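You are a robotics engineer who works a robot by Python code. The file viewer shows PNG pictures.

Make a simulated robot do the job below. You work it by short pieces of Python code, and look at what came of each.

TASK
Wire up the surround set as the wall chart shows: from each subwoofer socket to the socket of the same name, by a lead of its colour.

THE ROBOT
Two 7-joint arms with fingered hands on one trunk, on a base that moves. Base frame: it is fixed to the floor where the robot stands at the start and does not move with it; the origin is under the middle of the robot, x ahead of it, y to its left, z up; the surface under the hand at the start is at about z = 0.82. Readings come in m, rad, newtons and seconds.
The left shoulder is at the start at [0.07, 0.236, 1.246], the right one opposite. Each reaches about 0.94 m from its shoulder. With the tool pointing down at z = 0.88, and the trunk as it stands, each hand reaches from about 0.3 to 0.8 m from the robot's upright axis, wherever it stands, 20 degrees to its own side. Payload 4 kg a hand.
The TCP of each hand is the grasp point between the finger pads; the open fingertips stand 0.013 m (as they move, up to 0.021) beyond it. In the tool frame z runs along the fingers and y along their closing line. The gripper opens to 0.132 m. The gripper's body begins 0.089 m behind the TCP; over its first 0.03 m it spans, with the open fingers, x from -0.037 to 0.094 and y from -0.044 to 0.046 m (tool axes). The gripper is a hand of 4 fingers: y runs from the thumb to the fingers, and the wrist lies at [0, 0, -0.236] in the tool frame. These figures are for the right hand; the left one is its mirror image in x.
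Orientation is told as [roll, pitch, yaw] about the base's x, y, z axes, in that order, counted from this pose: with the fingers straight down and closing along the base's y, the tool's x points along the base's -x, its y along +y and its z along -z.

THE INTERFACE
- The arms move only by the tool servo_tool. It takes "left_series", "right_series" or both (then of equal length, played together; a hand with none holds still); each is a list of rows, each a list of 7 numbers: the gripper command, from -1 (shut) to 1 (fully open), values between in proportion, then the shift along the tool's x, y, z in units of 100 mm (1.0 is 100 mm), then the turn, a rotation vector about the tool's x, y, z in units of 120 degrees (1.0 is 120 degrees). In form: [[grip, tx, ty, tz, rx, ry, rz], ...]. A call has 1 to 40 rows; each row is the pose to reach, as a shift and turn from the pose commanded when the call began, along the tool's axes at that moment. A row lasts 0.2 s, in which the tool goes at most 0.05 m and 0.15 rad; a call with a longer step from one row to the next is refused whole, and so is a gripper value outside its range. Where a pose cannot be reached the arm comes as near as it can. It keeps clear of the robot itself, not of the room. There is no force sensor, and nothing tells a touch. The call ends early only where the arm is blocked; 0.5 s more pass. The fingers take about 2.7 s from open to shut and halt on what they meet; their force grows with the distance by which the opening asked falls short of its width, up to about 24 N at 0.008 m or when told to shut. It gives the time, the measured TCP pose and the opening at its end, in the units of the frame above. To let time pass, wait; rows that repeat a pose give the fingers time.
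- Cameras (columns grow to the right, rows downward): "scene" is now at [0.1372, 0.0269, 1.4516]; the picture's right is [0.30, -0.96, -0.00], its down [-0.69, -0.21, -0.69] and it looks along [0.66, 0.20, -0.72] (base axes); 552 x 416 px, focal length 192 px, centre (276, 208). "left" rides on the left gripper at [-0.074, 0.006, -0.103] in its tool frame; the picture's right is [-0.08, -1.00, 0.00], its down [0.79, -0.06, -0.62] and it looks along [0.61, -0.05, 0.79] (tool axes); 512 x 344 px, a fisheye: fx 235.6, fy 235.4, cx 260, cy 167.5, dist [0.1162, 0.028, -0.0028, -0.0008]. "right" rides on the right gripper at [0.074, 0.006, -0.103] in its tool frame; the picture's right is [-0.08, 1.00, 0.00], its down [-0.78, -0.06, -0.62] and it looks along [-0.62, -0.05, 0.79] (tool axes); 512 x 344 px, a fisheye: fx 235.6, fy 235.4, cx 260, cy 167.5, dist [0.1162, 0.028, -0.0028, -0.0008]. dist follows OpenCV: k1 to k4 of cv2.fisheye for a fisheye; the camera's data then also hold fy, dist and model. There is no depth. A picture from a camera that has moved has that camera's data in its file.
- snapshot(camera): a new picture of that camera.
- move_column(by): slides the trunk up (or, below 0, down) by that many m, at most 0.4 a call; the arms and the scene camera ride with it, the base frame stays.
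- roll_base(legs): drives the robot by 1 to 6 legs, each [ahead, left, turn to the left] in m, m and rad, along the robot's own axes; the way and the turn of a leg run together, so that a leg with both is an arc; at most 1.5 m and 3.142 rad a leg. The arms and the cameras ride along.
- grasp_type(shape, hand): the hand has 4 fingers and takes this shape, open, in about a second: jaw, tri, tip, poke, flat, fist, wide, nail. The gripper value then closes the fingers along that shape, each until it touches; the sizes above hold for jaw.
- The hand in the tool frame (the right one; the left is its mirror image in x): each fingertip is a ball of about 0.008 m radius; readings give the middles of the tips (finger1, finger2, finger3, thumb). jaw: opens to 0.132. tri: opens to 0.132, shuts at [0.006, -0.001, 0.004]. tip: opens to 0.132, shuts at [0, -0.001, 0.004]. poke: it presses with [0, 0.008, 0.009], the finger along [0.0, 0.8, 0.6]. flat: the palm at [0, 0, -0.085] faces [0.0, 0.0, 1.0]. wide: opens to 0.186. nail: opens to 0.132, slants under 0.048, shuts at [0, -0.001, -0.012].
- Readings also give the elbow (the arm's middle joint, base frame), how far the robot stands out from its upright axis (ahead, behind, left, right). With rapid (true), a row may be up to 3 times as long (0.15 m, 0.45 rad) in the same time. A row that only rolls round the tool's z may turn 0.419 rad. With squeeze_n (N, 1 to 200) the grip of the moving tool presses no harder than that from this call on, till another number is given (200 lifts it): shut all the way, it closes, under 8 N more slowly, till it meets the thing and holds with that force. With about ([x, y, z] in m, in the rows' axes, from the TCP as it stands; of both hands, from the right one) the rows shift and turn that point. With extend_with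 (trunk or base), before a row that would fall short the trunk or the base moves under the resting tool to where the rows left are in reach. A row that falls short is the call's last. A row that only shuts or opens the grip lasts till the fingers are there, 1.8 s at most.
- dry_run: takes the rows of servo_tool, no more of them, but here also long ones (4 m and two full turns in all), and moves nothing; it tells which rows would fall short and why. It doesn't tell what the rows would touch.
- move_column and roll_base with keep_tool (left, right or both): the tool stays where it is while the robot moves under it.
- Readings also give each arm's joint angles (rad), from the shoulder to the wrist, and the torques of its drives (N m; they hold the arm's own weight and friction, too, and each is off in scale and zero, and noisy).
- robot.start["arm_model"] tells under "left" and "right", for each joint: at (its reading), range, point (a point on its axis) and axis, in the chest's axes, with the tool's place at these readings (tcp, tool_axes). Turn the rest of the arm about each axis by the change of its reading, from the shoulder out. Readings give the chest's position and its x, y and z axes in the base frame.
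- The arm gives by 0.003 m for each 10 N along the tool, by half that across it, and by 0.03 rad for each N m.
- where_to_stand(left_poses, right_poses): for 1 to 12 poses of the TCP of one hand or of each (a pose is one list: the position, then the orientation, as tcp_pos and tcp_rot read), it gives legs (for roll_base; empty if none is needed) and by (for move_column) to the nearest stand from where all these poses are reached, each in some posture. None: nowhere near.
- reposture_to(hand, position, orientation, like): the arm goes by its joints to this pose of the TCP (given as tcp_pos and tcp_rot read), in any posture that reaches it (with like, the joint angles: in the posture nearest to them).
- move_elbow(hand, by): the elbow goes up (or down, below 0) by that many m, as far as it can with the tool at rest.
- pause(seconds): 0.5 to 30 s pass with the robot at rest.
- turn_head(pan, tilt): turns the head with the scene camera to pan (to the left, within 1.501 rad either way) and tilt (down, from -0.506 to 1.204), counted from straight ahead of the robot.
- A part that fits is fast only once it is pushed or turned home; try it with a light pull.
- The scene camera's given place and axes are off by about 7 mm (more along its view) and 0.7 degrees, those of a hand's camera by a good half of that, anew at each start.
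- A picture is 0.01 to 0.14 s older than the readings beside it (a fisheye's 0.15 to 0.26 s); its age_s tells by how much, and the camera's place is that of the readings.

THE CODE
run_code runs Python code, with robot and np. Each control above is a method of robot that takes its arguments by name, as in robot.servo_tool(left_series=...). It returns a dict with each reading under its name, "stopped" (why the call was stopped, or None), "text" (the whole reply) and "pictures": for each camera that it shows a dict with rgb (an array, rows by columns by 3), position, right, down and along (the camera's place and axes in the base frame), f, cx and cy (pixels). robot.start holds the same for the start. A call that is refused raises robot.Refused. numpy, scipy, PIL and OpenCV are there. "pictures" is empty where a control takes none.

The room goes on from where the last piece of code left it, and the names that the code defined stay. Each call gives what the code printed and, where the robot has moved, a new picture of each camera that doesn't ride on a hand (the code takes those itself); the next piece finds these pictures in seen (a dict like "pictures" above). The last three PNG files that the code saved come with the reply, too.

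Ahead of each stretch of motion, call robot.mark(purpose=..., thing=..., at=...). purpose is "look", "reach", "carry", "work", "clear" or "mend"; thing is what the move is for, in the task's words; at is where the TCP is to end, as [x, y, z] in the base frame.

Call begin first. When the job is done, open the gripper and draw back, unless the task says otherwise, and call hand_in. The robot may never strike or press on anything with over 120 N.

Request:
begin()

```text
The code runs in /workdir/runs/start0.
time: 0.0
left_tcp_pos: [0.5019, 0.3855, 1.2105]
left_tcp_rot: [-0.002, 0.002, 0.0]
left_opening: 0.1316
left_shape: jaw
left_fingertips: [[-0.0226, 0.0743, 0.0055], [-0.0001, 0.0742, 0.0052], [0.0234, 0.0737, 0.0046], [0.0005, -0.0759, 0.0046]]
left_joint angles: [-0.34, 2.555, 0.405, 1.628, -1.332, 0.888, -2.581]
left_joint torques: [19.57, 6.29, 5.38, -7.65, 0.13, -0.04, -0.11]
left_elbow: [0.197, 0.4184, 1.5166]
right_tcp_pos: [0.5484, -0.1153, 1.214]
right_tcp_rot: [-0.001, 0.001, 0.0]
right_opening: 0.1318
right_shape: jaw
right_fingertips: [[0.0235, 0.0745, 0.0051], [0.0003, 0.074, 0.0053], [-0.0224, 0.0741, 0.0039], [0.0004, -0.0752, 0.004]]
right_joint angles: [2.445, 0.241, -2.121, 1.426, -1.461, 0.866, 0.991]
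right_joint torques: [18.08, -0.27, 6.99, -4.56, -0.23, 0.38, 0.23]
right_elbow: [0.3037, -0.2906, 1.4943]
trunk travel left (down, up): [-0.725, 0.215]
robot x, y, heading: [-0.0002, 0.0028, 0.0]
stands out: [0.602, 0.288, 0.5, 0.372]
chest position: [0.0044, 0.0008, 1.2454]
chest axes: [[1.0, 0.0, -0.0034], [0.0, 1.0, -0.0009], [0.0034, 0.0009, 1.0]]
head pan, tilt: [0.3, 0.803]
at 0 s; pictures: scene
```

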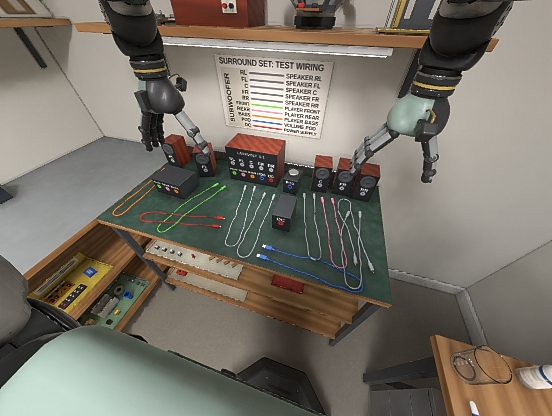

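```python
from PIL import Image
import numpy as np, json
print(robot.start.keys())
print(json.dumps(robot.start["arm_model"], default=str))
def save(p,name,scale=2):
    im=Image.fromarray(p['rgb']); 
    im=im.resize((im.width*scale,im.height*scale),Image.LANCZOS); im.save(name)
P={}
for c in ['scene','left','right']:
    r=robot.snapshot(camera=c)
    p=r['pictures'][c]; P[c]=p
    print(c,{k:v for k,v in p.items() if k!='rgb'})
    save(p,c+'.png',3 if c=='scene' else 2)
```

```text
dict_keys(['stopped', 'text', 'time', 'left_tcp_pos', 'left_tcp_rot', 'left_opening', 'left_shape', 'left_fingertips', 'left_joint angles', 'left_joint torques', 'left_elbow', 'right_tcp_pos', 'right_tcp_rot', 'right_opening', 'right_shape', 'right_fingertips', 'right_joint angles', 'right_joint torques', 'right_elbow', 'trunk travel left (down, up)', 'robot x, y, heading', 'stands out', 'chest position', 'chest axes', 'head pan, tilt', 'pictures', 'arm_model'])
{"left": {"at": [-0.34121, 2.55464, 0.40561, 1.62909, -1.33169, 0.88907, -2.58134], "range": [[-1.15192, 2.96706], [-0.40143, 2.56563], [-2.56563, 2.56563], [0.03491, 2.51327], [-1.46608, 1.46608], [-2.00713, 2.00713], [-3.00197, 3.00197]], "point": [[0.0658, 0.1611, 0.0007], [0.0658, 0.2343, 0.0007], [0.0946, 0.292, 0.0826], [0.1911, 0.4162, 0.2707], [0.4597, 0.332, 0.2547], [0.4924, 0.3837, 0.2055], [0.4927, 0.3838, 0.1505]], "axis": [[0.0, -1.0, -0.0009], [0.9435, 0.0003, -0.3314], [-0.2759, -0.5531, -0.7861], [0.2036, 0.7656, -0.6102], [-0.3302, -0.533, -0.779], [-0.8473, 0.5311, -0.0043], [-0.0057, -0.001, 1.0]], "slides": [false, false, false, false, false, false, false], "tcp": [0.4937, 0.3839, -0.0308], "tool_axes": [[-1.0, -0.0002, -0.0057], [-0.0002, 1.0, 0.001], [0.0057, 0.001, -1.0]]}, "right": {"at": [2.44503, 0.24103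, -2.12005, 1.42681, -1.46084, 0.86568, 0.99082], "range": [[-1.15192, 2.96706], [-0.40143, 2.56563], [-2.56563, 2.56563], [0.03491, 2.51327], [-1.46608, 1.46608], [-2.00713, 2.00713], [-3.00197, 3.00197]], "point": [[0.0658, -0.1634, 0.0003], [0.0658, -0.2367, 0.0003], [0.1305, -0.2616, 0.0781], [0.2981, -0.2938, 0.2541], [0.4873, -0.0849, 0.2593], [0.5376, -0.1176, 0.2087], [0.5379, -0.1176, 0.1537]], "axis": [[0.0, -1.0, -0.0009], [0.7692, 0.0006, -0.639], [0.6206, -0.2393, 0.7467], [-0.5764, 0.5064, 0.6413], [0.5379, -0.3557, 0.7643], [0.5482, 0.8364, 0.0035], [0.0055, 0.0006, -1.0]], "slides": [false, false, false, false, false, false, false], "tcp": [0.5389, -0.1175, -0.0277], "tool_axes": [[-1.0, 0.0002, -0.0055], [0.0002, 1.0, 0.0006], [0.0055, 0.0006, -1.0]]}}
scene {'position': array([0.1372, 0.0269, 1.4516]), 'right': array([ 2.960e-01, -9.552e-01, -1.000e-04]), 'down': array([-0.6896, -0.2136, -0.692 ]), 'along': array([ 0.661 ,  0.2049, -0.7219]), 'f': 192.1, 'cx': 276.0, 'cy': 208.0, 'age_s': 0.102}
left {'position': array([0.5761, 0.3932, 1.314 ]), 'right': array([ 7.920e-02, -9.969e-01,  1.000e-04]), 'down': array([-0.7828, -0.0621,  0.6191]), 'along': array([-0.6171, -0.0491, -0.7854]), 'f': 235.6, 'cx': 260.0, 'cy': 167.5, 'fy': 235.4, 'dist': array([ 0.1162,  0.028 , -0.0028, -0.0008]), 'model': 'fisheye', 'age_s': 0.178}
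right {'position': array([ 0.4729, -0.1087,  1.318 ]), 'right': array([ 0.0767,  0.9971, -0.0018]), 'down': array([ 0.7859, -0.0593,  0.6155]), 'along': array([ 0.6136, -0.0486, -0.7881]), 'f': 235.6, 'cx': 260.0, 'cy': 167.5, 'fy': 235.4, 'dist': array([ 0.1162,  0.028 , -0.0028, -0.0008]), 'model': 'fisheye', 'age_s': 0.24}
at 0 s; pictures: scene.png, left.png, right.png
```

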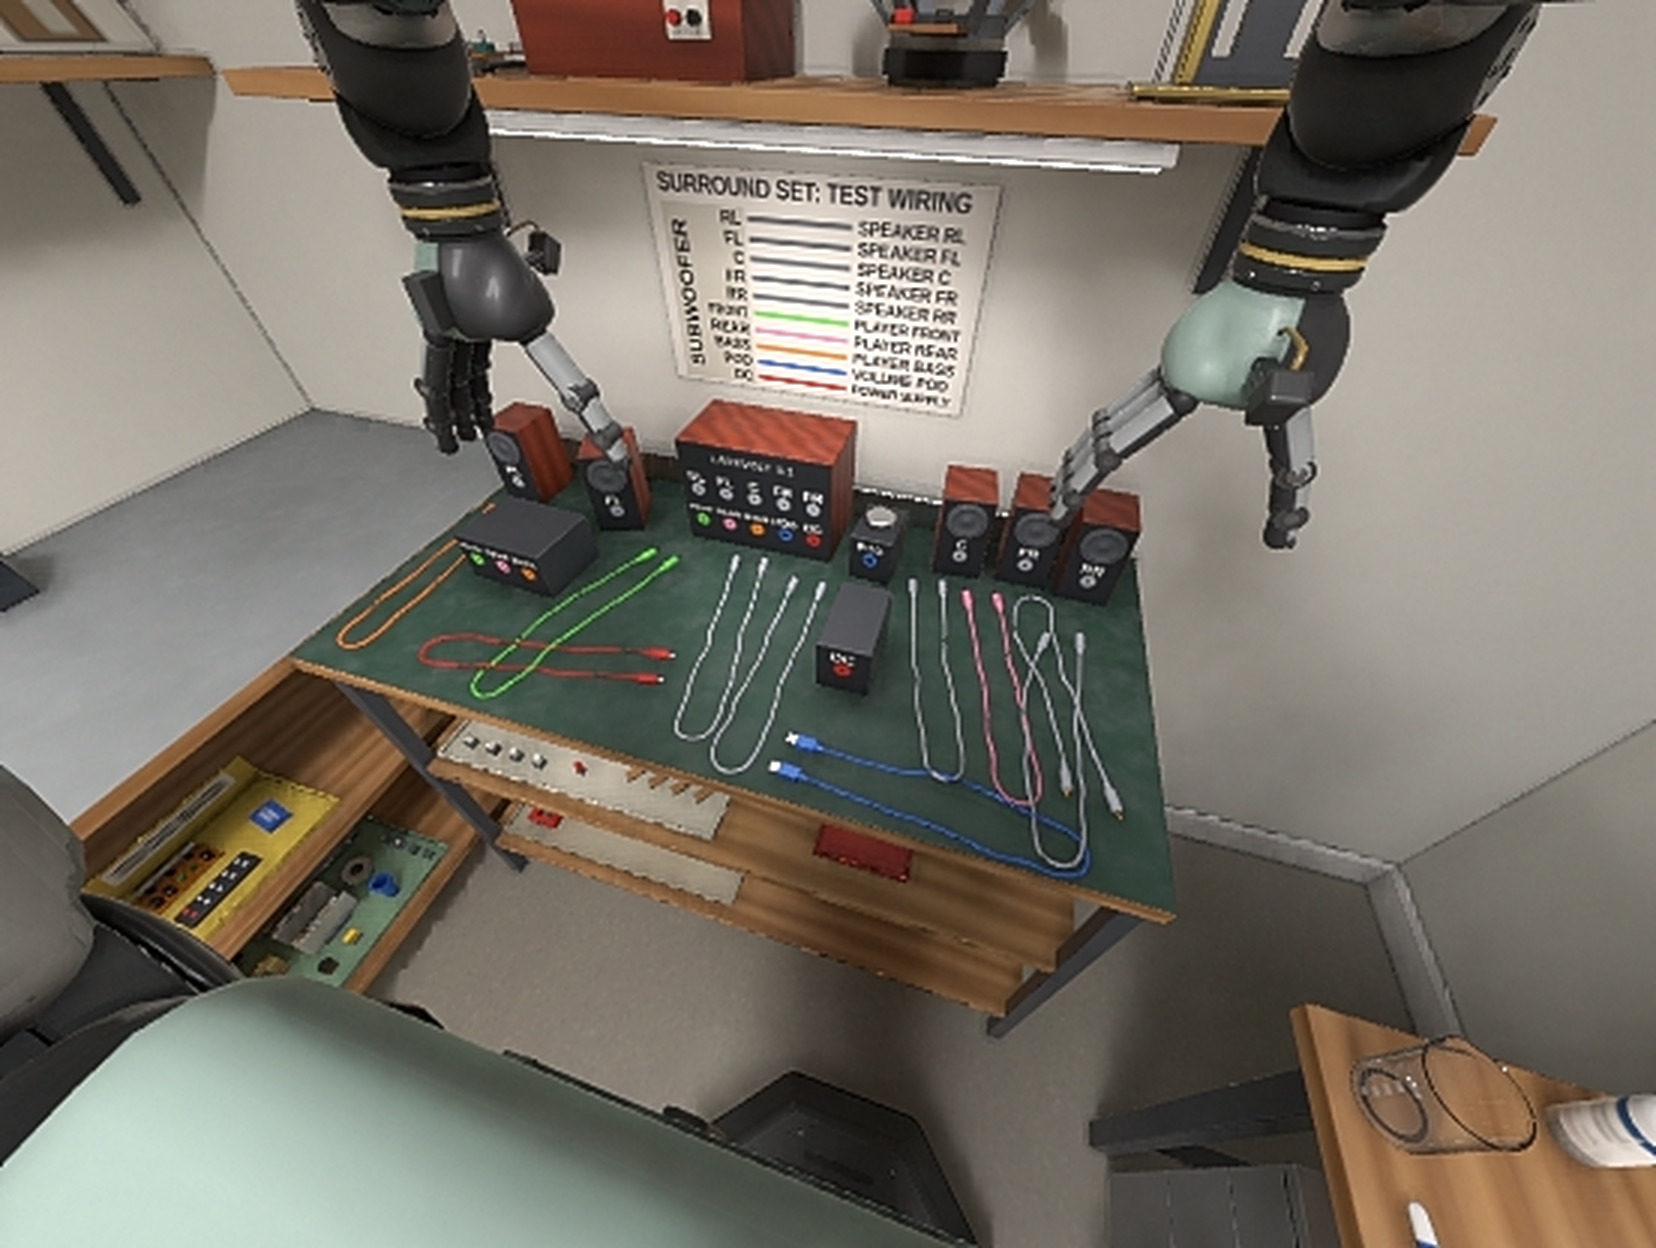

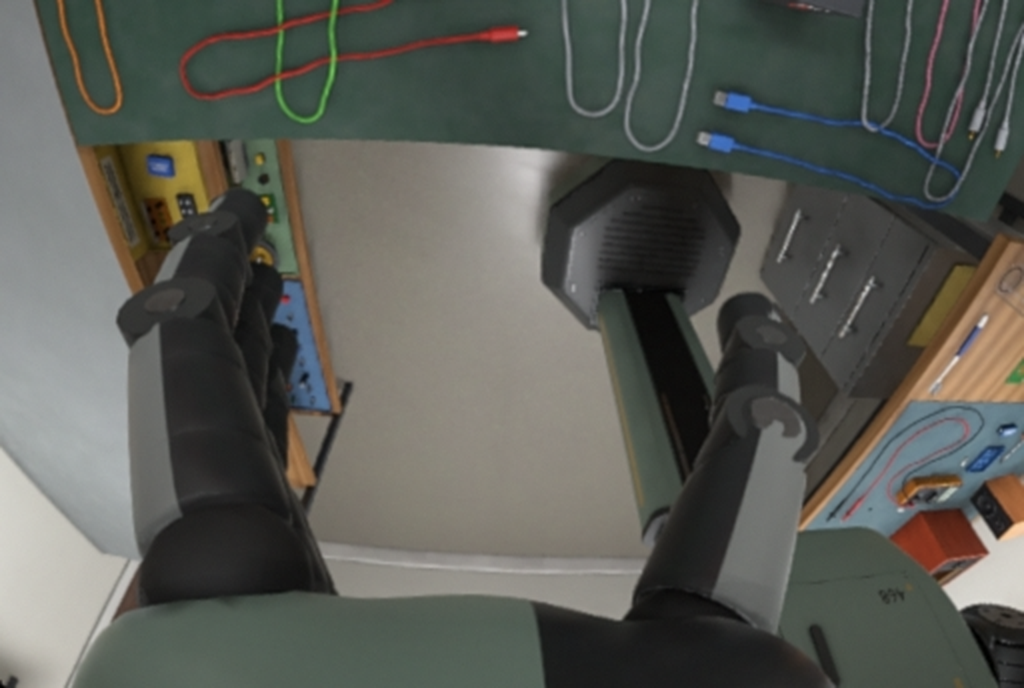

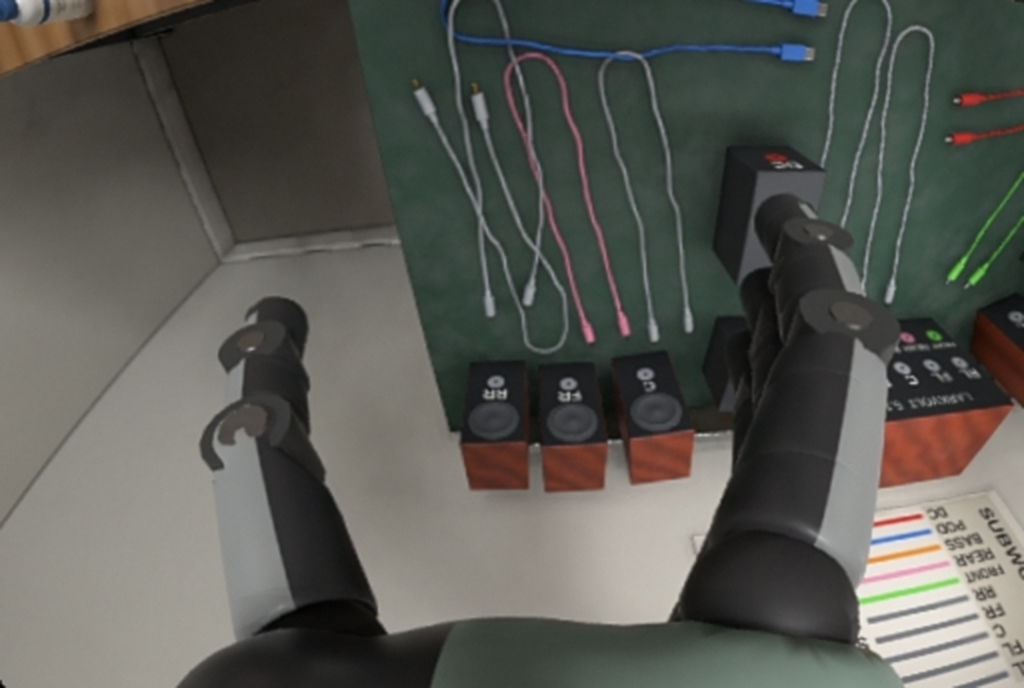

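```python
import time, cv2
from scipy.spatial.transform import Rotation as Rot
def camR(p): return np.stack([p['right'],p['down'],p['along']],1)  # cam->base
def orth(R):
    u,s,vt=np.linalg.svd(R); return u@vt
def proj(p,X):
    X=np.atleast_2d(np.array(X,float)); c=(X-p['position'])@orth(camR(p))
    if p.get('model')=='fisheye':
        r=np.hypot(c[:,0],c[:,1]); th=np.arctan2(r,c[:,2]); k=p['dist']
        td=th*(1+k[0]*th**2+k[1]*th**4+k[2]*th**6+k[3]*th**8)
        s=td/np.maximum(r,1e-12)
        return np.stack([p['cx']+p['f']*c[:,0]*s,p['cy']+p['fy']*c[:,1]*s],1)
    return np.stack([p['cx']+p['f']*c[:,0]/c[:,2],p['cy']+p['f']*c[:,1]/c[:,2]],1)
def ray(p,uv):
    u,v=uv
    if p.get('model')=='fisheye':
        a=(u-p['cx'])/p['f']; b=(v-p['cy'])/p['fy']; td=np.hypot(a,b); k=p['dist']; th=td
        for _ in range(20):
            f=th*(1+k[0]*th**2+k[1]*th**4+k[2]*th**6+k[3]*th**8)-td
            df=1+3*k[0]*th**2+5*k[1]*th**4+7*k[2]*th**6+9*k[3]*th**8
            th-=f/df
        d=np.array([a/max(td,1e-12)*np.sin(th),b/max(td,1e-12)*np.sin(th),np.cos(th)])
    else:
        d=np.array([(u-p['cx'])/p['f'],(v-p['cy'])/p['f'],1.]); d/=np.linalg.norm(d)
    return orth(camR(p))@d
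def onz(p,uv,z):
    d=ray(p,uv); return p['position']+d*(z-p['position'][2])/d[2]
def onplane(p,uv,pt,n):
    d=ray(p,uv); n=np.array(n,float); return p['position']+d*((np.array(pt)-p['position'])@n)/(d@n)
def tri(obs):
    A=np.zeros((3,3)); b=np.zeros(3)
    for p,uv in obs:
        d=ray(p,uv); M=np.eye(3)-np.outer(d,d); A+=M; b+=M@p['position']
    X=np.linalg.solve(A,b)
    return X,[np.round(proj(p,X)[0]-uv,1) for p,uv in obs]
def topview(p,x0,x1,y0,y1,z,res=0.001,grid=0.1):
    xs=np.arange(x1,x0,-res); ys=np.arange(y1,y0,-res)
    XX,YY=np.meshgrid(xs,ys,indexing='ij')
    uv=proj(p,np.stack([XX.ravel(),YY.ravel(),np.full(XX.size,z)],1)).reshape(len(xs),len(ys),2).astype(np.float32)
    im=cv2.remap(p['rgb'],uv[...,0],uv[...,1],cv2.INTER_CUBIC).copy()
    if grid:
        for x in np.arange(np.ceil(x0/grid)*grid,x1,grid):
            r=int(round((x1-x)/res)); cv2.line(im,(0,r),(12,r),(255,255,0),1); cv2.putText(im,'%.2f'%x,(14,r+4),0,0.4,(255,255,0),1)
            for y in np.arange(np.ceil(y0/grid)*grid,y1,grid):
                c=int(round((y1-y)/res)); cv2.drawMarker(im,(c,r),(255,255,0),cv2.MARKER_CROSS,5,1)
        for y in np.arange(np.ceil(y0/grid)*grid,y1,grid):
            c=int(round((y1-y)/res)); cv2.line(im,(c,0),(c,12),(255,255,0),1); cv2.putText(im,'%.2f'%y,(c-15,24),0,0.4,(255,255,0),1)
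    return im
def crop(p,u0,v0,u1,v1,s=6,name='crop.png',step=10):
    im=cv2.resize(p['rgb'][v0:v1,u0:u1],None,fx=s,fy=s,interpolation=cv2.INTER_CUBIC)
    for u in range(int(np.ceil(u0/step))*step,u1,step):
        c=int((u-u0+0.5)*s); cv2.line(im,(c,0),(c,6),(255,255,0),1); cv2.putText(im,str(u),(c-12,18),0,0.35,(255,255,0),1)
    for v in range(int(np.ceil(v0/step))*step,v1,step):
        r=int((v-v0+0.5)*s); cv2.line(im,(0,r),(6,r),(255,255,0),1); cv2.putText(im,str(v),(8,r+4),0,0.35,(255,255,0),1)
    if name: Image.fromarray(im).save(name)
    return im
P0=dict(P)
Image.fromarray(topview(P['scene'],0.3,1.05,-0.5,0.95,0.82)).save('top.png')
crop(P['scene'],140,120,290,215,10,'c1.png')
crop(P['scene'],260,140,400,300,8,'c2.png')
```

```text
at 0 s; pictures: top.png, c1.png, c2.png
```

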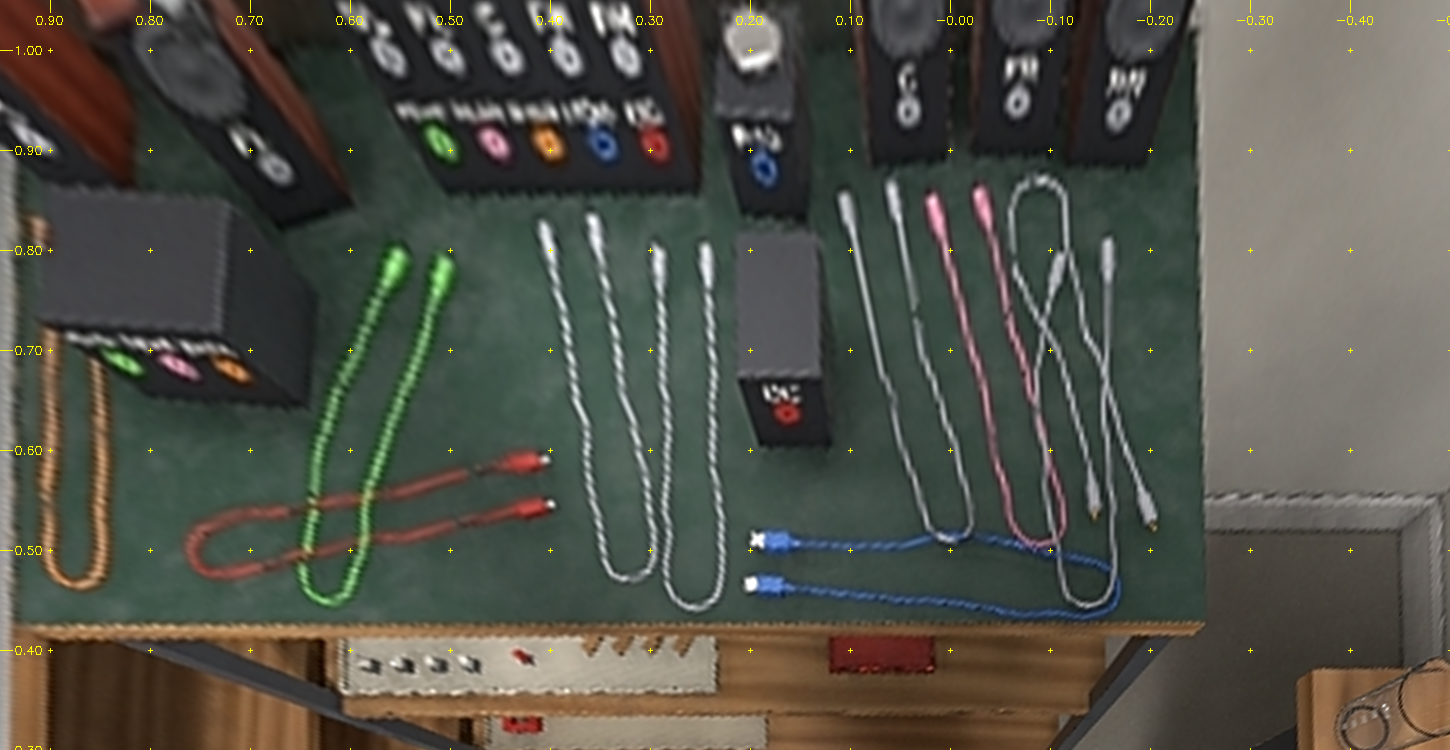

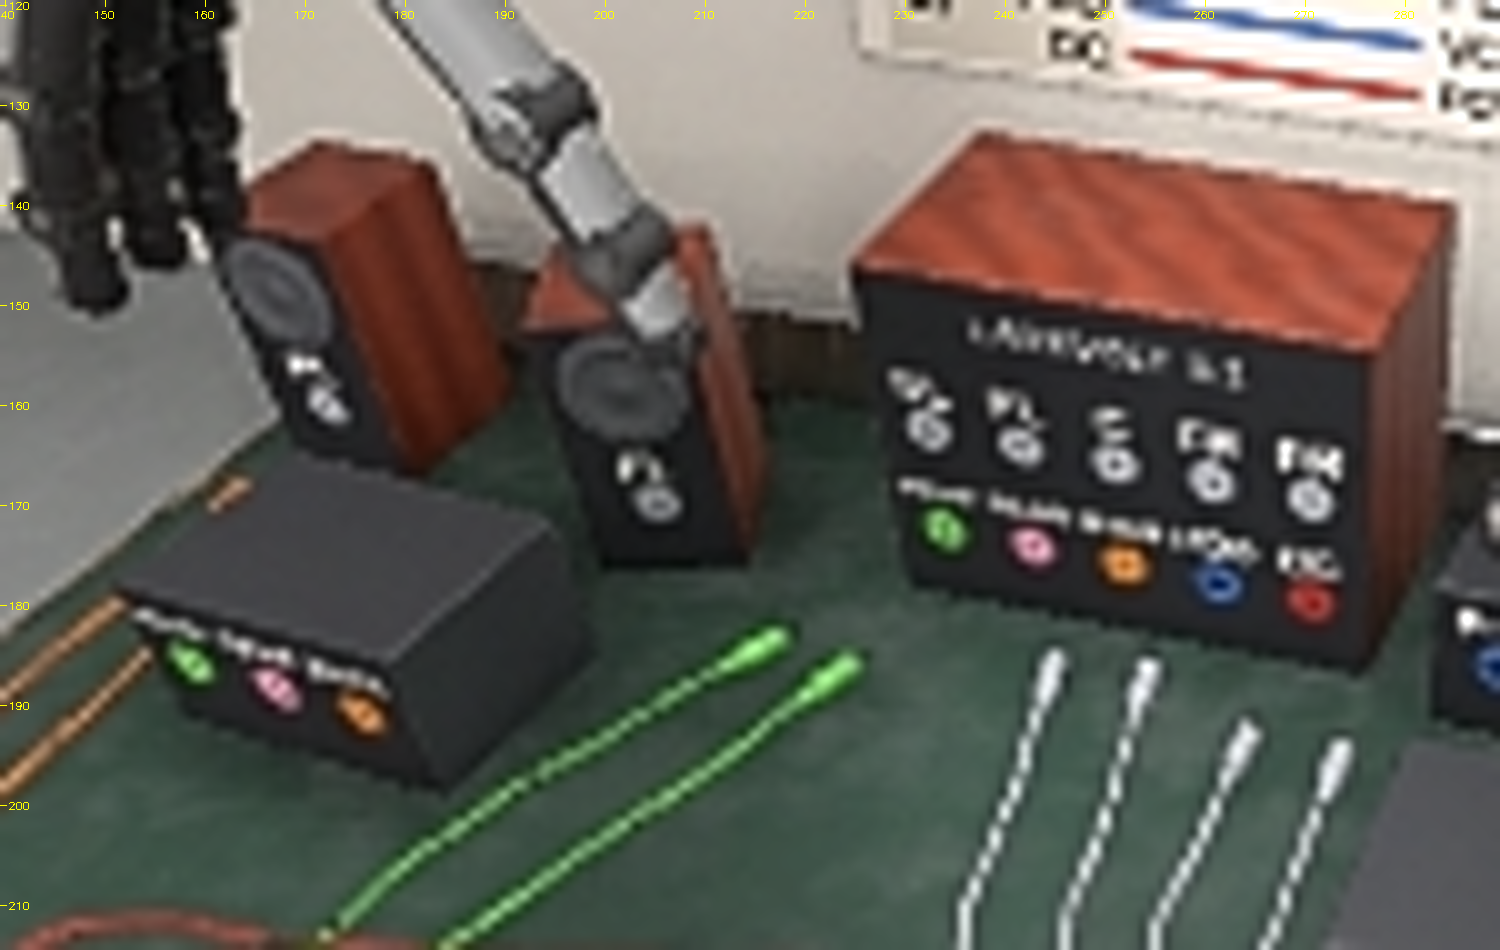

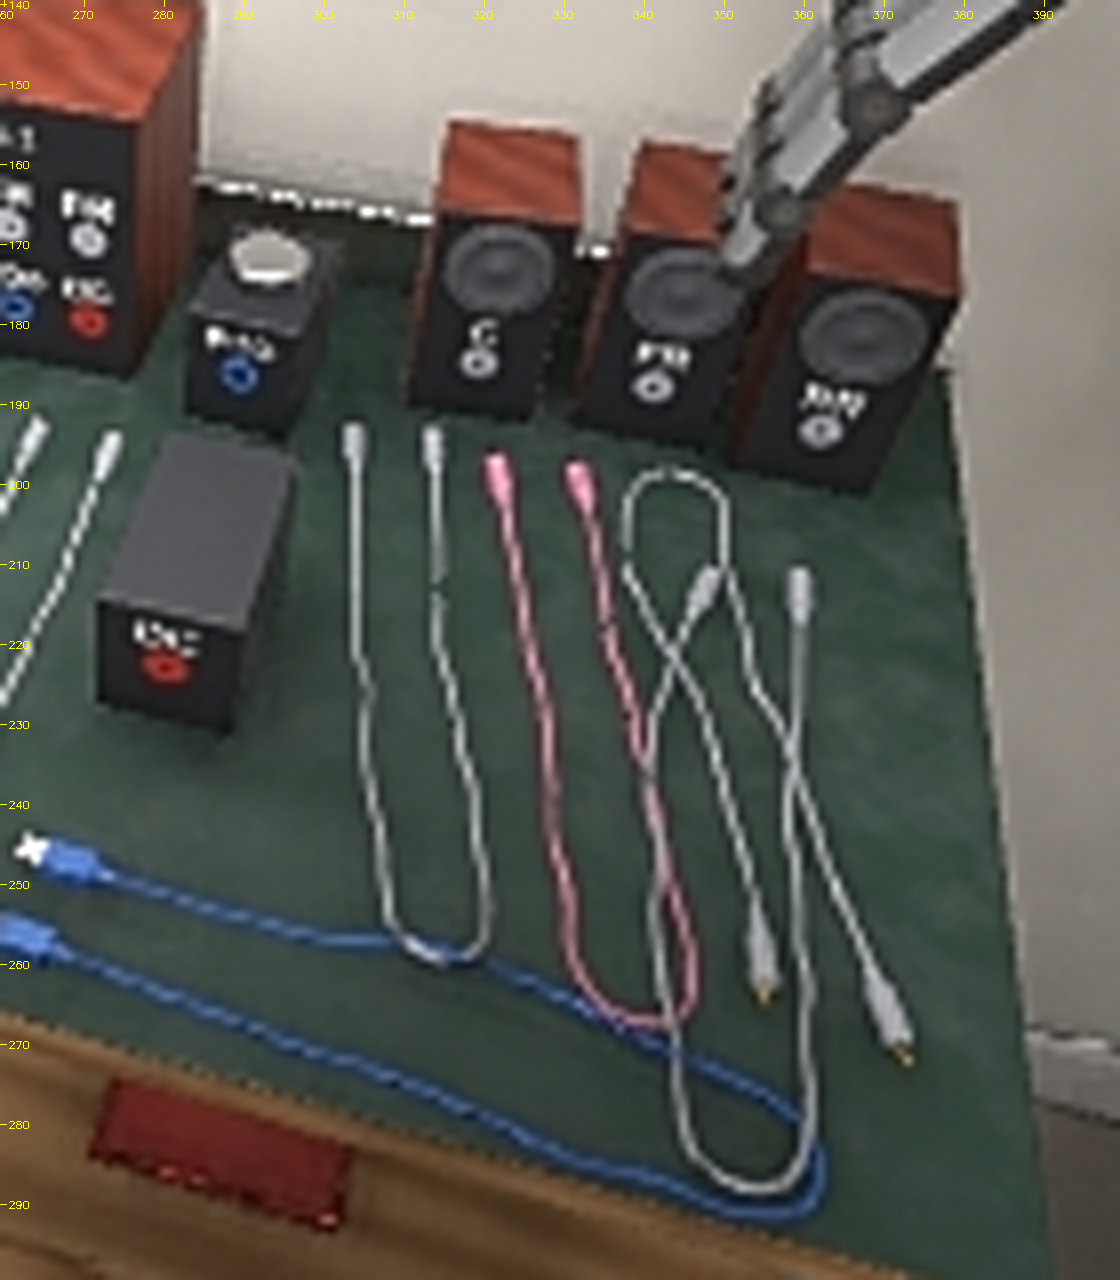

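```python
crop(P0['right'],190,0,512,260,5,'c1.png')
crop(P0['left'],0,0,512,180,3,'c2.png',20)
a=topview(P0['right'],0.3,1.05,-0.3,0.7,0.82); b=topview(P0['left'],0.3,0.75,-0.3,0.95,0.82)
W=max(a.shape[1],b.shape[1])
im=np.zeros((a.shape[0]+b.shape[0],W,3),np.uint8); im[:a.shape[0],W-a.shape[1]:]=a; im[a.shape[0]:,W-b.shape[1]:]=b
Image.fromarray(im).save('top.png')
```

```text
at 0 s; pictures: c1.png, c2.png, top.png
```

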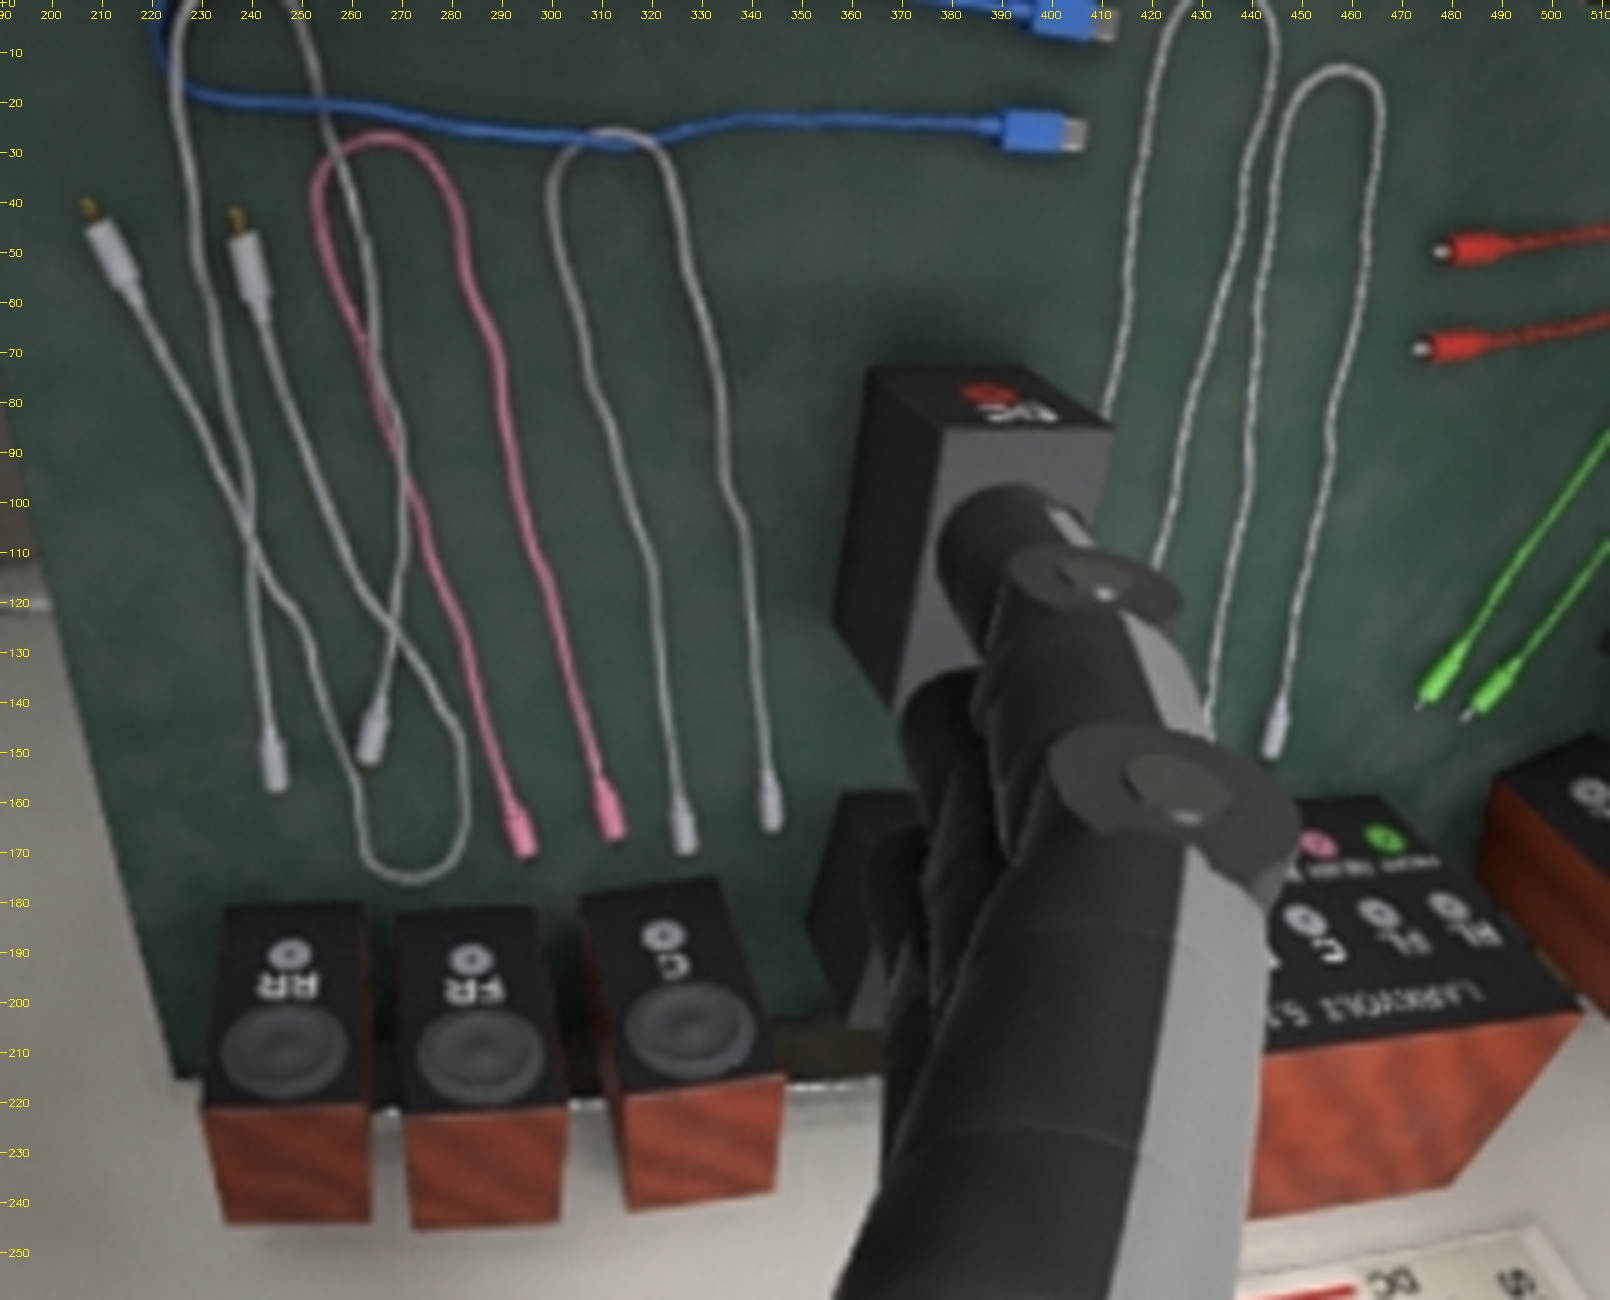

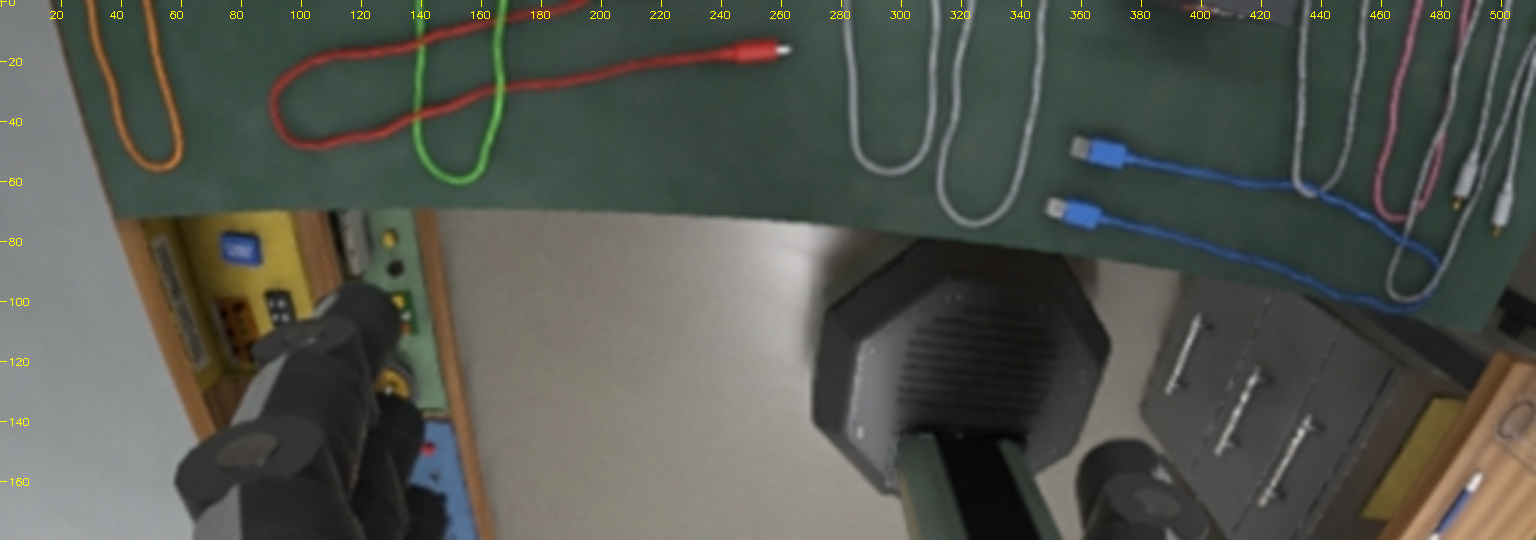

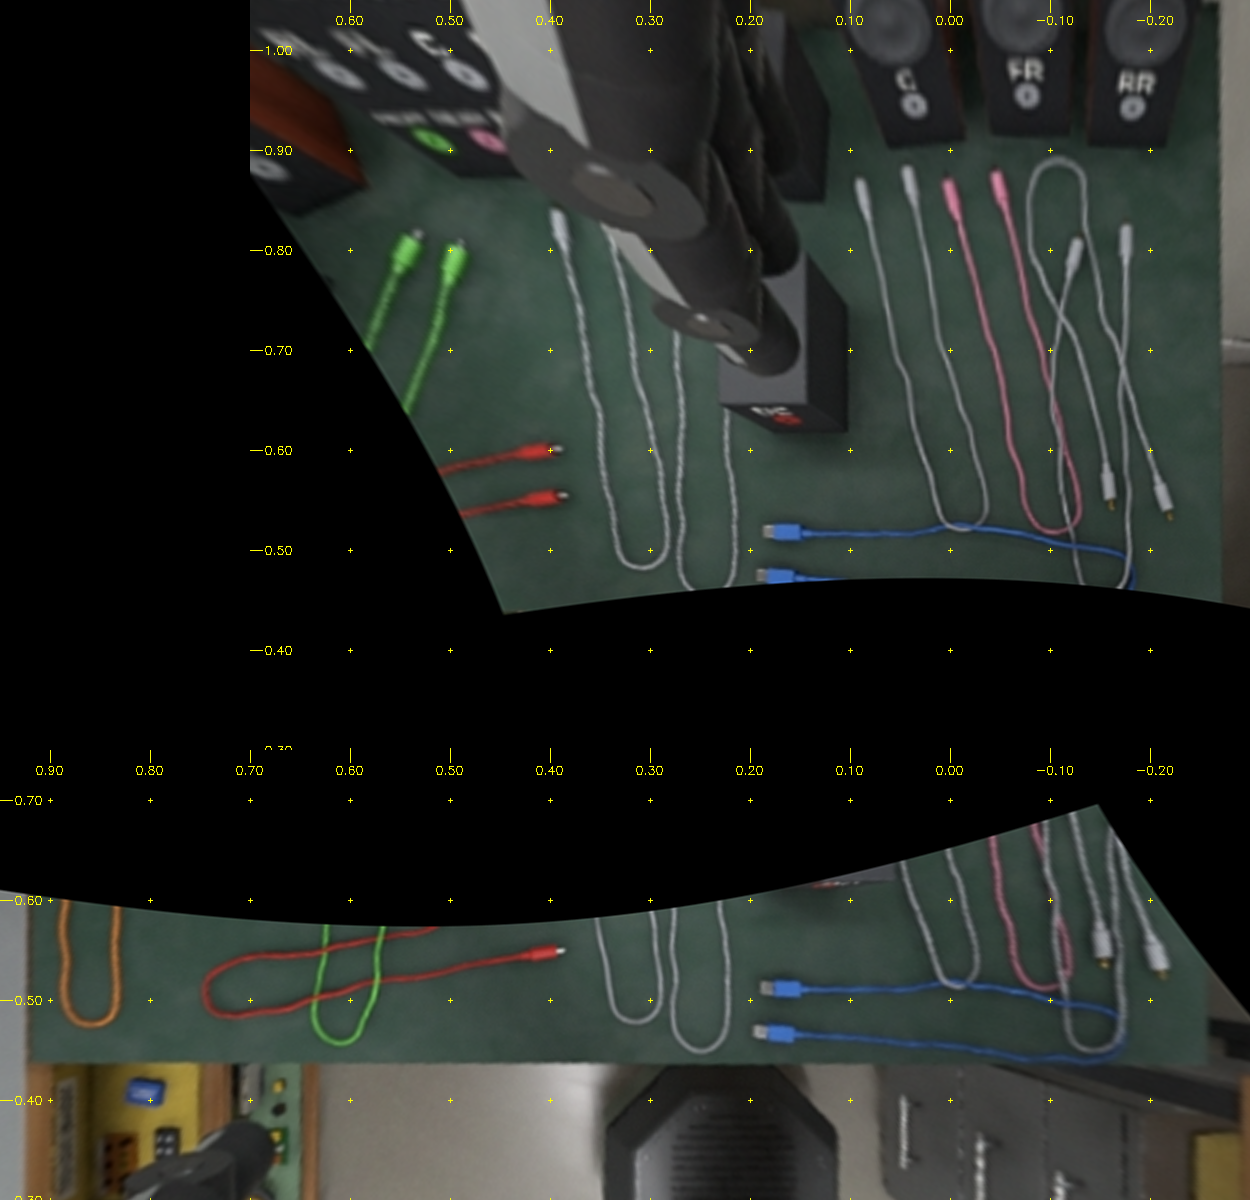

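```python
S=P0['scene']; Rr=P0['right']; Ll=P0['left']
# sockets: triangulate scene + right
pairs={'RR':((362,192.7),(247.7,190.3)),'FR':((341,187.8),(283.8,191.3)),'C':((319.3,184.6),(322.2,186.5)),
 'subFRONT':((234,172.3),(466.6,167.2)),'subREAR':((242.7,174),(453,168)),'subRL':((232.4,162.3),(479.2,181)),'subFL':((241.5,164),(465.2,182)),'subC':((251,165.8),(450.5,183.5)),
 'psu':((280,222.7),(387.5,78)),'subTL':((224.7,145.8),(506,202)),'FLs':((205,169.6),(507.5,158))}
for k,(a,b) in pairs.items(): print(k,*tri([(S,a),(Rr,b)]))
for k,(a,b) in {'blue':((396,26),(368.3,50.5)),'red':((482,69),(251.5,16.5)),'g5a':((238.7,51),(488,60)),'g5b':((212,50),(501,68))}.items(): print(k,*tri([(Rr,a),(Ll,b)]))
AM=robot.start['arm_model']
def rotv(v): return Rot.from_rotvec(v).as_matrix()
R0=np.diag([-1.,1,-1])
def rpy2R(r): return Rot.from_euler('xyz',r).as_matrix()@R0
def R2rpy(R): return Rot.from_matrix(R@R0).as_euler('xyz')
def fk(h,q,full=False):
    m=AM[h]; R=np.eye(3); t=np.zeros(3); pts=[]; axs=[]
    for i in range(7):
        a=np.array(m['axis'][i]); a=a/np.linalg.norm(a); p=np.array(m['point'][i])
        pts.append(R@p+t); axs.append(R@a)
        Ri=rotv(a*(q[i]-m['at'][i])); t=R@(p-Ri@p)+t; R=R@Ri
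    pos=R@np.array(m['tcp'])+t; Rt=R@orth(np.array(m['tool_axes']).T)
    return (pos,Rt,np.array(pts),np.array(axs)) if full else (pos,Rt)
from scipy.optimize import least_squares
def ik(h,pos,R,chest,q0=None,w=0.01):
    m=AM[h]; rg=np.array(m['range']); q0=np.array(m['at'] if q0 is None else q0); mid=rg.mean(1); half=(rg[:,1]-rg[:,0])/2
    def f(q):
        p,Rt=fk(h,q); return np.r_[(p+chest-pos),0.3*Rot.from_matrix(Rt@R.T).as_rotvec(),w*0.1*(q-q0),w*((q-mid)/half)**5]
    s=least_squares(f,np.clip(q0,rg[:,0]+1e-3,rg[:,1]-1e-3),bounds=(rg[:,0],rg[:,1]))
    return s.x,np.linalg.norm(s.fun[:3]),np.linalg.norm(s.fun[3:6])/0.3
def toolR(h,yaw,pitch,roll=0):
    # plug heading yaw (0 = +x), fingers leaning forward by pitch; camera behind the plug
    Rz=rotv([0,0,yaw]); Ry=rotv([0,-pitch,0]); Rx=rotv([roll,0,0])
    B=R0 if h=='right' else rotv([0,0,np.pi])@R0
    return Rz@Rx@Ry@B
print(toolR('right',0,0.5).round(2),toolR('left',0,0.5).round(2))
print(fk('left',robot.start['left_joint angles'])[0]+robot.start['chest position'])
```

```text
RR [ 0.97239807 -0.18106262  0.79173277] [array([0.9, 0.7]), array([1.6, 0.8])]
FR [ 0.98879543 -0.07284036  0.78636631] [array([0.3, 0.4]), array([0.6, 0.5])]
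C [0.96298235 0.04206475 0.8016607 ] [array([0.1, 0.2]), array([0.3, 0.3])]
subFRONT [0.90061603 0.50479081 0.82782789] [array([-0. , -0.2]), array([-0.2, -0.3])]
subREAR [0.902826   0.45415436 0.82507076] [array([-0. , -0.1]), array([-0.1, -0.2])]
subRL [0.90057413 0.50282147 0.89260394] [array([-0.1, -0.4]), array([-0.3, -0.6])]
subFL [0.90215714 0.45186427 0.89030901] [array([-0. , -0.2]), array([-0.2, -0.4])]
subC [0.90331773 0.39934836 0.88921543] [array([-0.1, -0.3]), array([-0.3, -0.5])]
psu [0.628752   0.16042557 0.82880231] [array([0.3, 0.5]), array([0.9, 0.7])]
subTL [0.89900769 0.52720581 0.98371268] [array([-0.1, -0.6]), array([-0.5, -0.9])]
FLs [0.87363586 0.66838751 0.8294935 ] [array([-0. , -0.2]), array([-0.2, -0.3])]
blue [0.51545347 0.16348337 0.82023384] [array([ 0.6, -1.7]), array([ 0.7, -1.6])]
red [0.57127327 0.39954892 0.84604707] [array([ 5.6, -8.9]), array([  4.6, -12.6])]
g5a [ 0.5581422  -0.15913003  0.81474164] [array([ 0.2, -1.6]), array([ 0.9, -1.1])]
g5b [ 0.55016218 -0.21307513  0.81571687] [array([ 0.1, -1.6]), array([ 0.9, -1. ])]
[[-0.88  0.    0.48]
 [ 0.    1.    0.  ]
 [-0.48  0.   -0.88]] [[ 0.88 -0.    0.48]
 [-0.   -1.    0.  ]
 [ 0.48 -0.   -0.88]]
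[0.49842055 0.38525588 1.21531044]
at 0 s; pictures: none, as the robot has not moved
```

```python
d2r=np.pi/180
poses={'subL1':(0.85,0.47,0.858,0),'subL5':(0.85,0.27,0.858,0),'subU1':(0.85,0.47,0.915,0),'subU5':(0.85,0.27,0.915,0),
'RL':(0.86,0.84,0.865,30),'FL':(0.82,0.62,0.865,18),'pod':(0.825,0.165,0.86,0),'C':(0.885,0.025,0.865,5),'FR':(0.895,-0.08,0.865,0),'RR':(0.885,-0.175,0.865,0),
'pl1':(0.63,0.78,0.86,-5),'pl3':(0.63,0.68,0.86,-5),'psu':(0.595,0.145,0.86,0),
'green':(0.79,0.55,0.825,-25),'orange':(0.81,0.88,0.825,0),'pink':(0.855,-0.045,0.825,12),'g1':(0.82,0.39,0.825,10),'red':(0.55,0.41,0.825,-82),'blue':(0.47,0.165,0.825,90),'g5':(0.55,-0.21,0.825,-160)}
rng=np.random.default_rng(0)
def best(h,pos,R,chest,n=4):
    rg=np.array(AM[h]['range']); out=[]
    seeds=[[1.0,0.5,-0.5,1.2,0,0.5,0],AM[h]['at']] if h=='right' else [[1.0,0.5,0.5,1.2,0,0.5,0],AM[h]['at']]
    for q0 in seeds:
        q,e,er=ik(h,pos,R,chest,q0)
        marg=np.min(np.minimum(q-rg[:,0],rg[:,1]-q))
        out.append((e+er*0.3>0.002,-marg,q))
    out.sort(key=lambda a:a[:2]); return out[0]
for chest in [(0.11,0.45,1.245),(0.11,0.45,1.15),(0.11,0.25,1.15)]:
    print(chest)
    for k,(x,y,z,yw) in poses.items():
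        s=k.ljust(7)
        for h in ['left','right']:
            bad,m,q=best(h,np.array([x,y,z]),toolR(h,yw*d2r,25*d2r),np.array(chest))
            s+=('  --'.ljust(50) if bad else (' %.2f %s'%(-m,np.round(q,2).tolist())).ljust(50))
        print(s)
```

```text
(0.11, 0.45, 1.245)
subL1   0.39 [0.97, -0.01, -0.62, 0.9, -0.95, -1.21, -0.1] 0.32 [1.06, -0.08, -0.76, 0.76, -0.94, -1.11, 0.01]
subL5    --                                               0.46 [1.47, 0.43, -1.74, 1.13, -1.01, -0.27, 0.67]
subU1   0.32 [0.95, -0.09, -0.39, 0.98, -1.01, -1.43, -0.19] 0.31 [1.59, -0.09, -1.83, 0.78, -1.13, -0.15, 0.89]
subU5    --                                               0.41 [1.63, 0.43, -1.84, 1.21, -1.05, -0.17, 0.77]
RL      0.60 [0.83, 0.37, -0.15, 0.99, -0.87, -1.33, -0.26]  --                                              
FL      0.44 [0.68, 0.08, -0.22, 1.3, -0.84, -1.57, -0.25]  --                                              
pod      --                                               0.49 [1.46, 0.69, -1.71, 1.29, -0.98, -0.27, 0.55]
C        --                                               0.53 [1.44, 0.61, -1.68, 0.65, -0.94, 0.08, 0.0] 
FR       --                                                --                                              
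RR       --                                                --                                              
pl1     0.44 [1.23, 1.23, -1.5, 2.05, -1.02, -0.48, 0.58]  --                                              
pl3     0.38 [1.47, 0.96, -1.78, 2.09, -1.08, -0.56, 0.93] 0.02 [0.66, -0.38, -1.06, 1.21, 0.01, -1.68, -0.4]
psu      --                                               0.33 [1.37, 1.2, -1.69, 2.19, -1.07, -0.58, 0.85]
green   0.49 [1.3, 0.48, -1.56, 1.33, -0.98, -0.35, 0.28] 0.09 [0.94, -0.31, -0.8, 0.71, -0.43, -1.42, 0.07]
orange  0.51 [1.19, 0.88, -1.36, 1.13, -0.95, -0.25, 0.11]  --                                              
pink     --                                               0.46 [1.37, 0.65, -1.76, 0.49, -0.85, 0.31, -0.22]
g1      0.23 [1.0, -0.17, -0.82, 0.75, -0.79, -1.22, 0.12] 0.48 [1.39, 0.25, -1.71, 1.13, -0.98, -0.35, 0.62]
red     0.50 [1.3, 0.48, -1.68, 1.89, -0.97, -0.26, -0.16]  --                                              
blue     --                                               0.39 [1.02, 1.41, -1.43, 2.12, -1.0, 0.06, -0.94]
g5       --                                                --                                              
(0.11, 0.45, 1.15)
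subL1   0.26 [0.96, -0.15, -0.26, 1.02, -1.0, -1.56, -0.27] 0.31 [1.69, -0.09, -1.9, 0.83, -1.14, -0.04, 0.97]
subL5    --                                               0.39 [1.72, 0.43, -1.89, 1.24, -1.08, -0.1, 0.82]
subU1   0.22 [0.91, -0.18, -0.39, 1.22, 0.16, -1.73, -1.3] 0.30 [1.82, -0.1, -1.97, 0.86, -1.16, 0.09, 1.02]
subU5    --                                               0.36 [1.86, 0.42, -1.96, 1.26, -1.11, 0.01, 0.87]
RL      0.38 [0.89, 0.25, 0.11, 1.11, -0.88, -1.63, -0.43]  --                                              
FL      0.21 [0.71, 0.05, -0.32, 1.49, 0.06, -1.79, -1.05] 0.03 [1.24, -0.37, -0.6, 0.55, -0.95, -1.18, -0.26]
pod      --                                               0.40 [1.73, 0.7, -1.87, 1.39, -1.07, -0.12, 0.69]
C        --                                               0.42 [1.65, 0.66, -1.81, 0.78, -1.04, 0.15, 0.11]
FR       --                                                --                                              
RR       --                                                --                                              
pl1     0.34 [-0.7, 2.16, 0.41, 2.18, -0.74, -0.18, 0.88]  --                                              
pl3     0.31 [1.89, 0.93, -1.98, 2.2, -1.16, -0.33, 1.12]  --                                              
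psu      --                                               0.21 [1.92, 1.19, -1.98, 2.3, -1.21, -0.35, 1.05]
green   0.44 [1.6, 0.5, -1.75, 1.46, -1.03, -0.17, 0.51]  0.08 [0.92, -0.32, -0.7, 0.95, -0.18, -1.68, -0.25]
orange  0.42 [1.54, 0.94, -1.66, 1.26, -1.04, -0.12, 0.3]  --                                              
pink     --                                               0.46 [1.56, 0.76, -1.77, 0.7, -1.0, 0.25, -0.17] 
g1      0.18 [1.03, -0.22, -0.54, 0.86, -1.0, -1.48, 0.15] 0.41 [1.65, 0.27, -1.86, 1.26, -1.05, -0.17, 0.83]
red     0.48 [1.59, 0.48, -1.74, 2.02, -0.98, -0.09, 0.07]  --                                              
blue     --                                               0.26 [1.47, 1.48, -1.6, 2.26, -1.17, 0.22, -0.78]
g5       --                                                --                                              
(0.11, 0.25, 1.15)
subL1   0.38 [1.7, 0.52, -1.84, 1.25, -1.09, -0.12, 0.73]  --                                              
subL5   0.26 [0.96, -0.15, -0.26, 1.02, -1.0, -1.56, -0.27] 0.31 [1.69, -0.09, -1.9, 0.83, -1.14, -0.04, 0.97]
subU1   0.35 [1.84, 0.51, -1.92, 1.27, -1.12, -0.01, 0.79]  --                                              
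subU5   0.22 [0.91, -0.18, -0.39, 1.22, 0.16, -1.73, -1.3] 0.30 [1.82, -0.1, -1.97, 0.86, -1.16, 0.09, 1.02]
RL      0.54 [1.13, 0.58, -0.02, 0.58, -0.78, -1.23, -0.71]  --                                              
FL      0.33 [1.75, 0.76, -1.89, 1.33, -1.13, -0.16, 0.87]  --                                              
pod     0.14 [1.1, -0.26, -0.49, 0.8, -1.08, -1.44, 0.05] 0.37 [1.77, 0.25, -1.94, 1.28, -1.1, -0.1, 1.04] 
C        --                                               0.41 [1.69, 0.45, -1.84, 1.04, -1.06, -0.02, 0.54]
FR       --                                               0.41 [1.67, 0.55, -1.82, 0.91, -1.06, 0.03, 0.4] 
RR       --                                               0.42 [1.65, 0.66, -1.81, 0.81, -1.05, 0.1, 0.21] 
pl1     0.65 [-0.26, 1.82, -0.01, 1.81, -0.82, 0.07, 0.27]  --                                              
pl3     0.48 [-0.48, 1.95, 0.19, 2.04, -0.77, -0.07, 0.56]  --                                              
psu      --                                               0.28 [2.03, 0.41, -2.09, 2.24, -1.14, -0.29, 1.76]
green   0.45 [1.55, 0.88, -1.67, 1.45, -1.02, -0.05, 0.12]  --                                              
orange  0.40 [1.56, 0.8, -1.91, 0.43, -0.96, 0.42, -0.18]  --                                              
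pink     --                                               0.46 [1.59, 0.67, -1.76, 1.17, -1.0, -0.05, 0.3] 
g1      0.32 [0.65, 0.01, -0.3, 1.46, 0.0, -1.69, -1.12]  0.10 [1.19, -0.31, -0.73, 0.61, -0.98, -1.14, -0.04]
red     0.36 [1.56, 1.06, -1.7, 2.16, -1.04, 0.07, -0.34]  --                                              
blue     --                                               0.15 [1.55, 0.91, -1.71, 2.36, -1.04, -0.05, -0.16]
g5       --                                                --
at 0 s; pictures: none, as the robot has not moved
```

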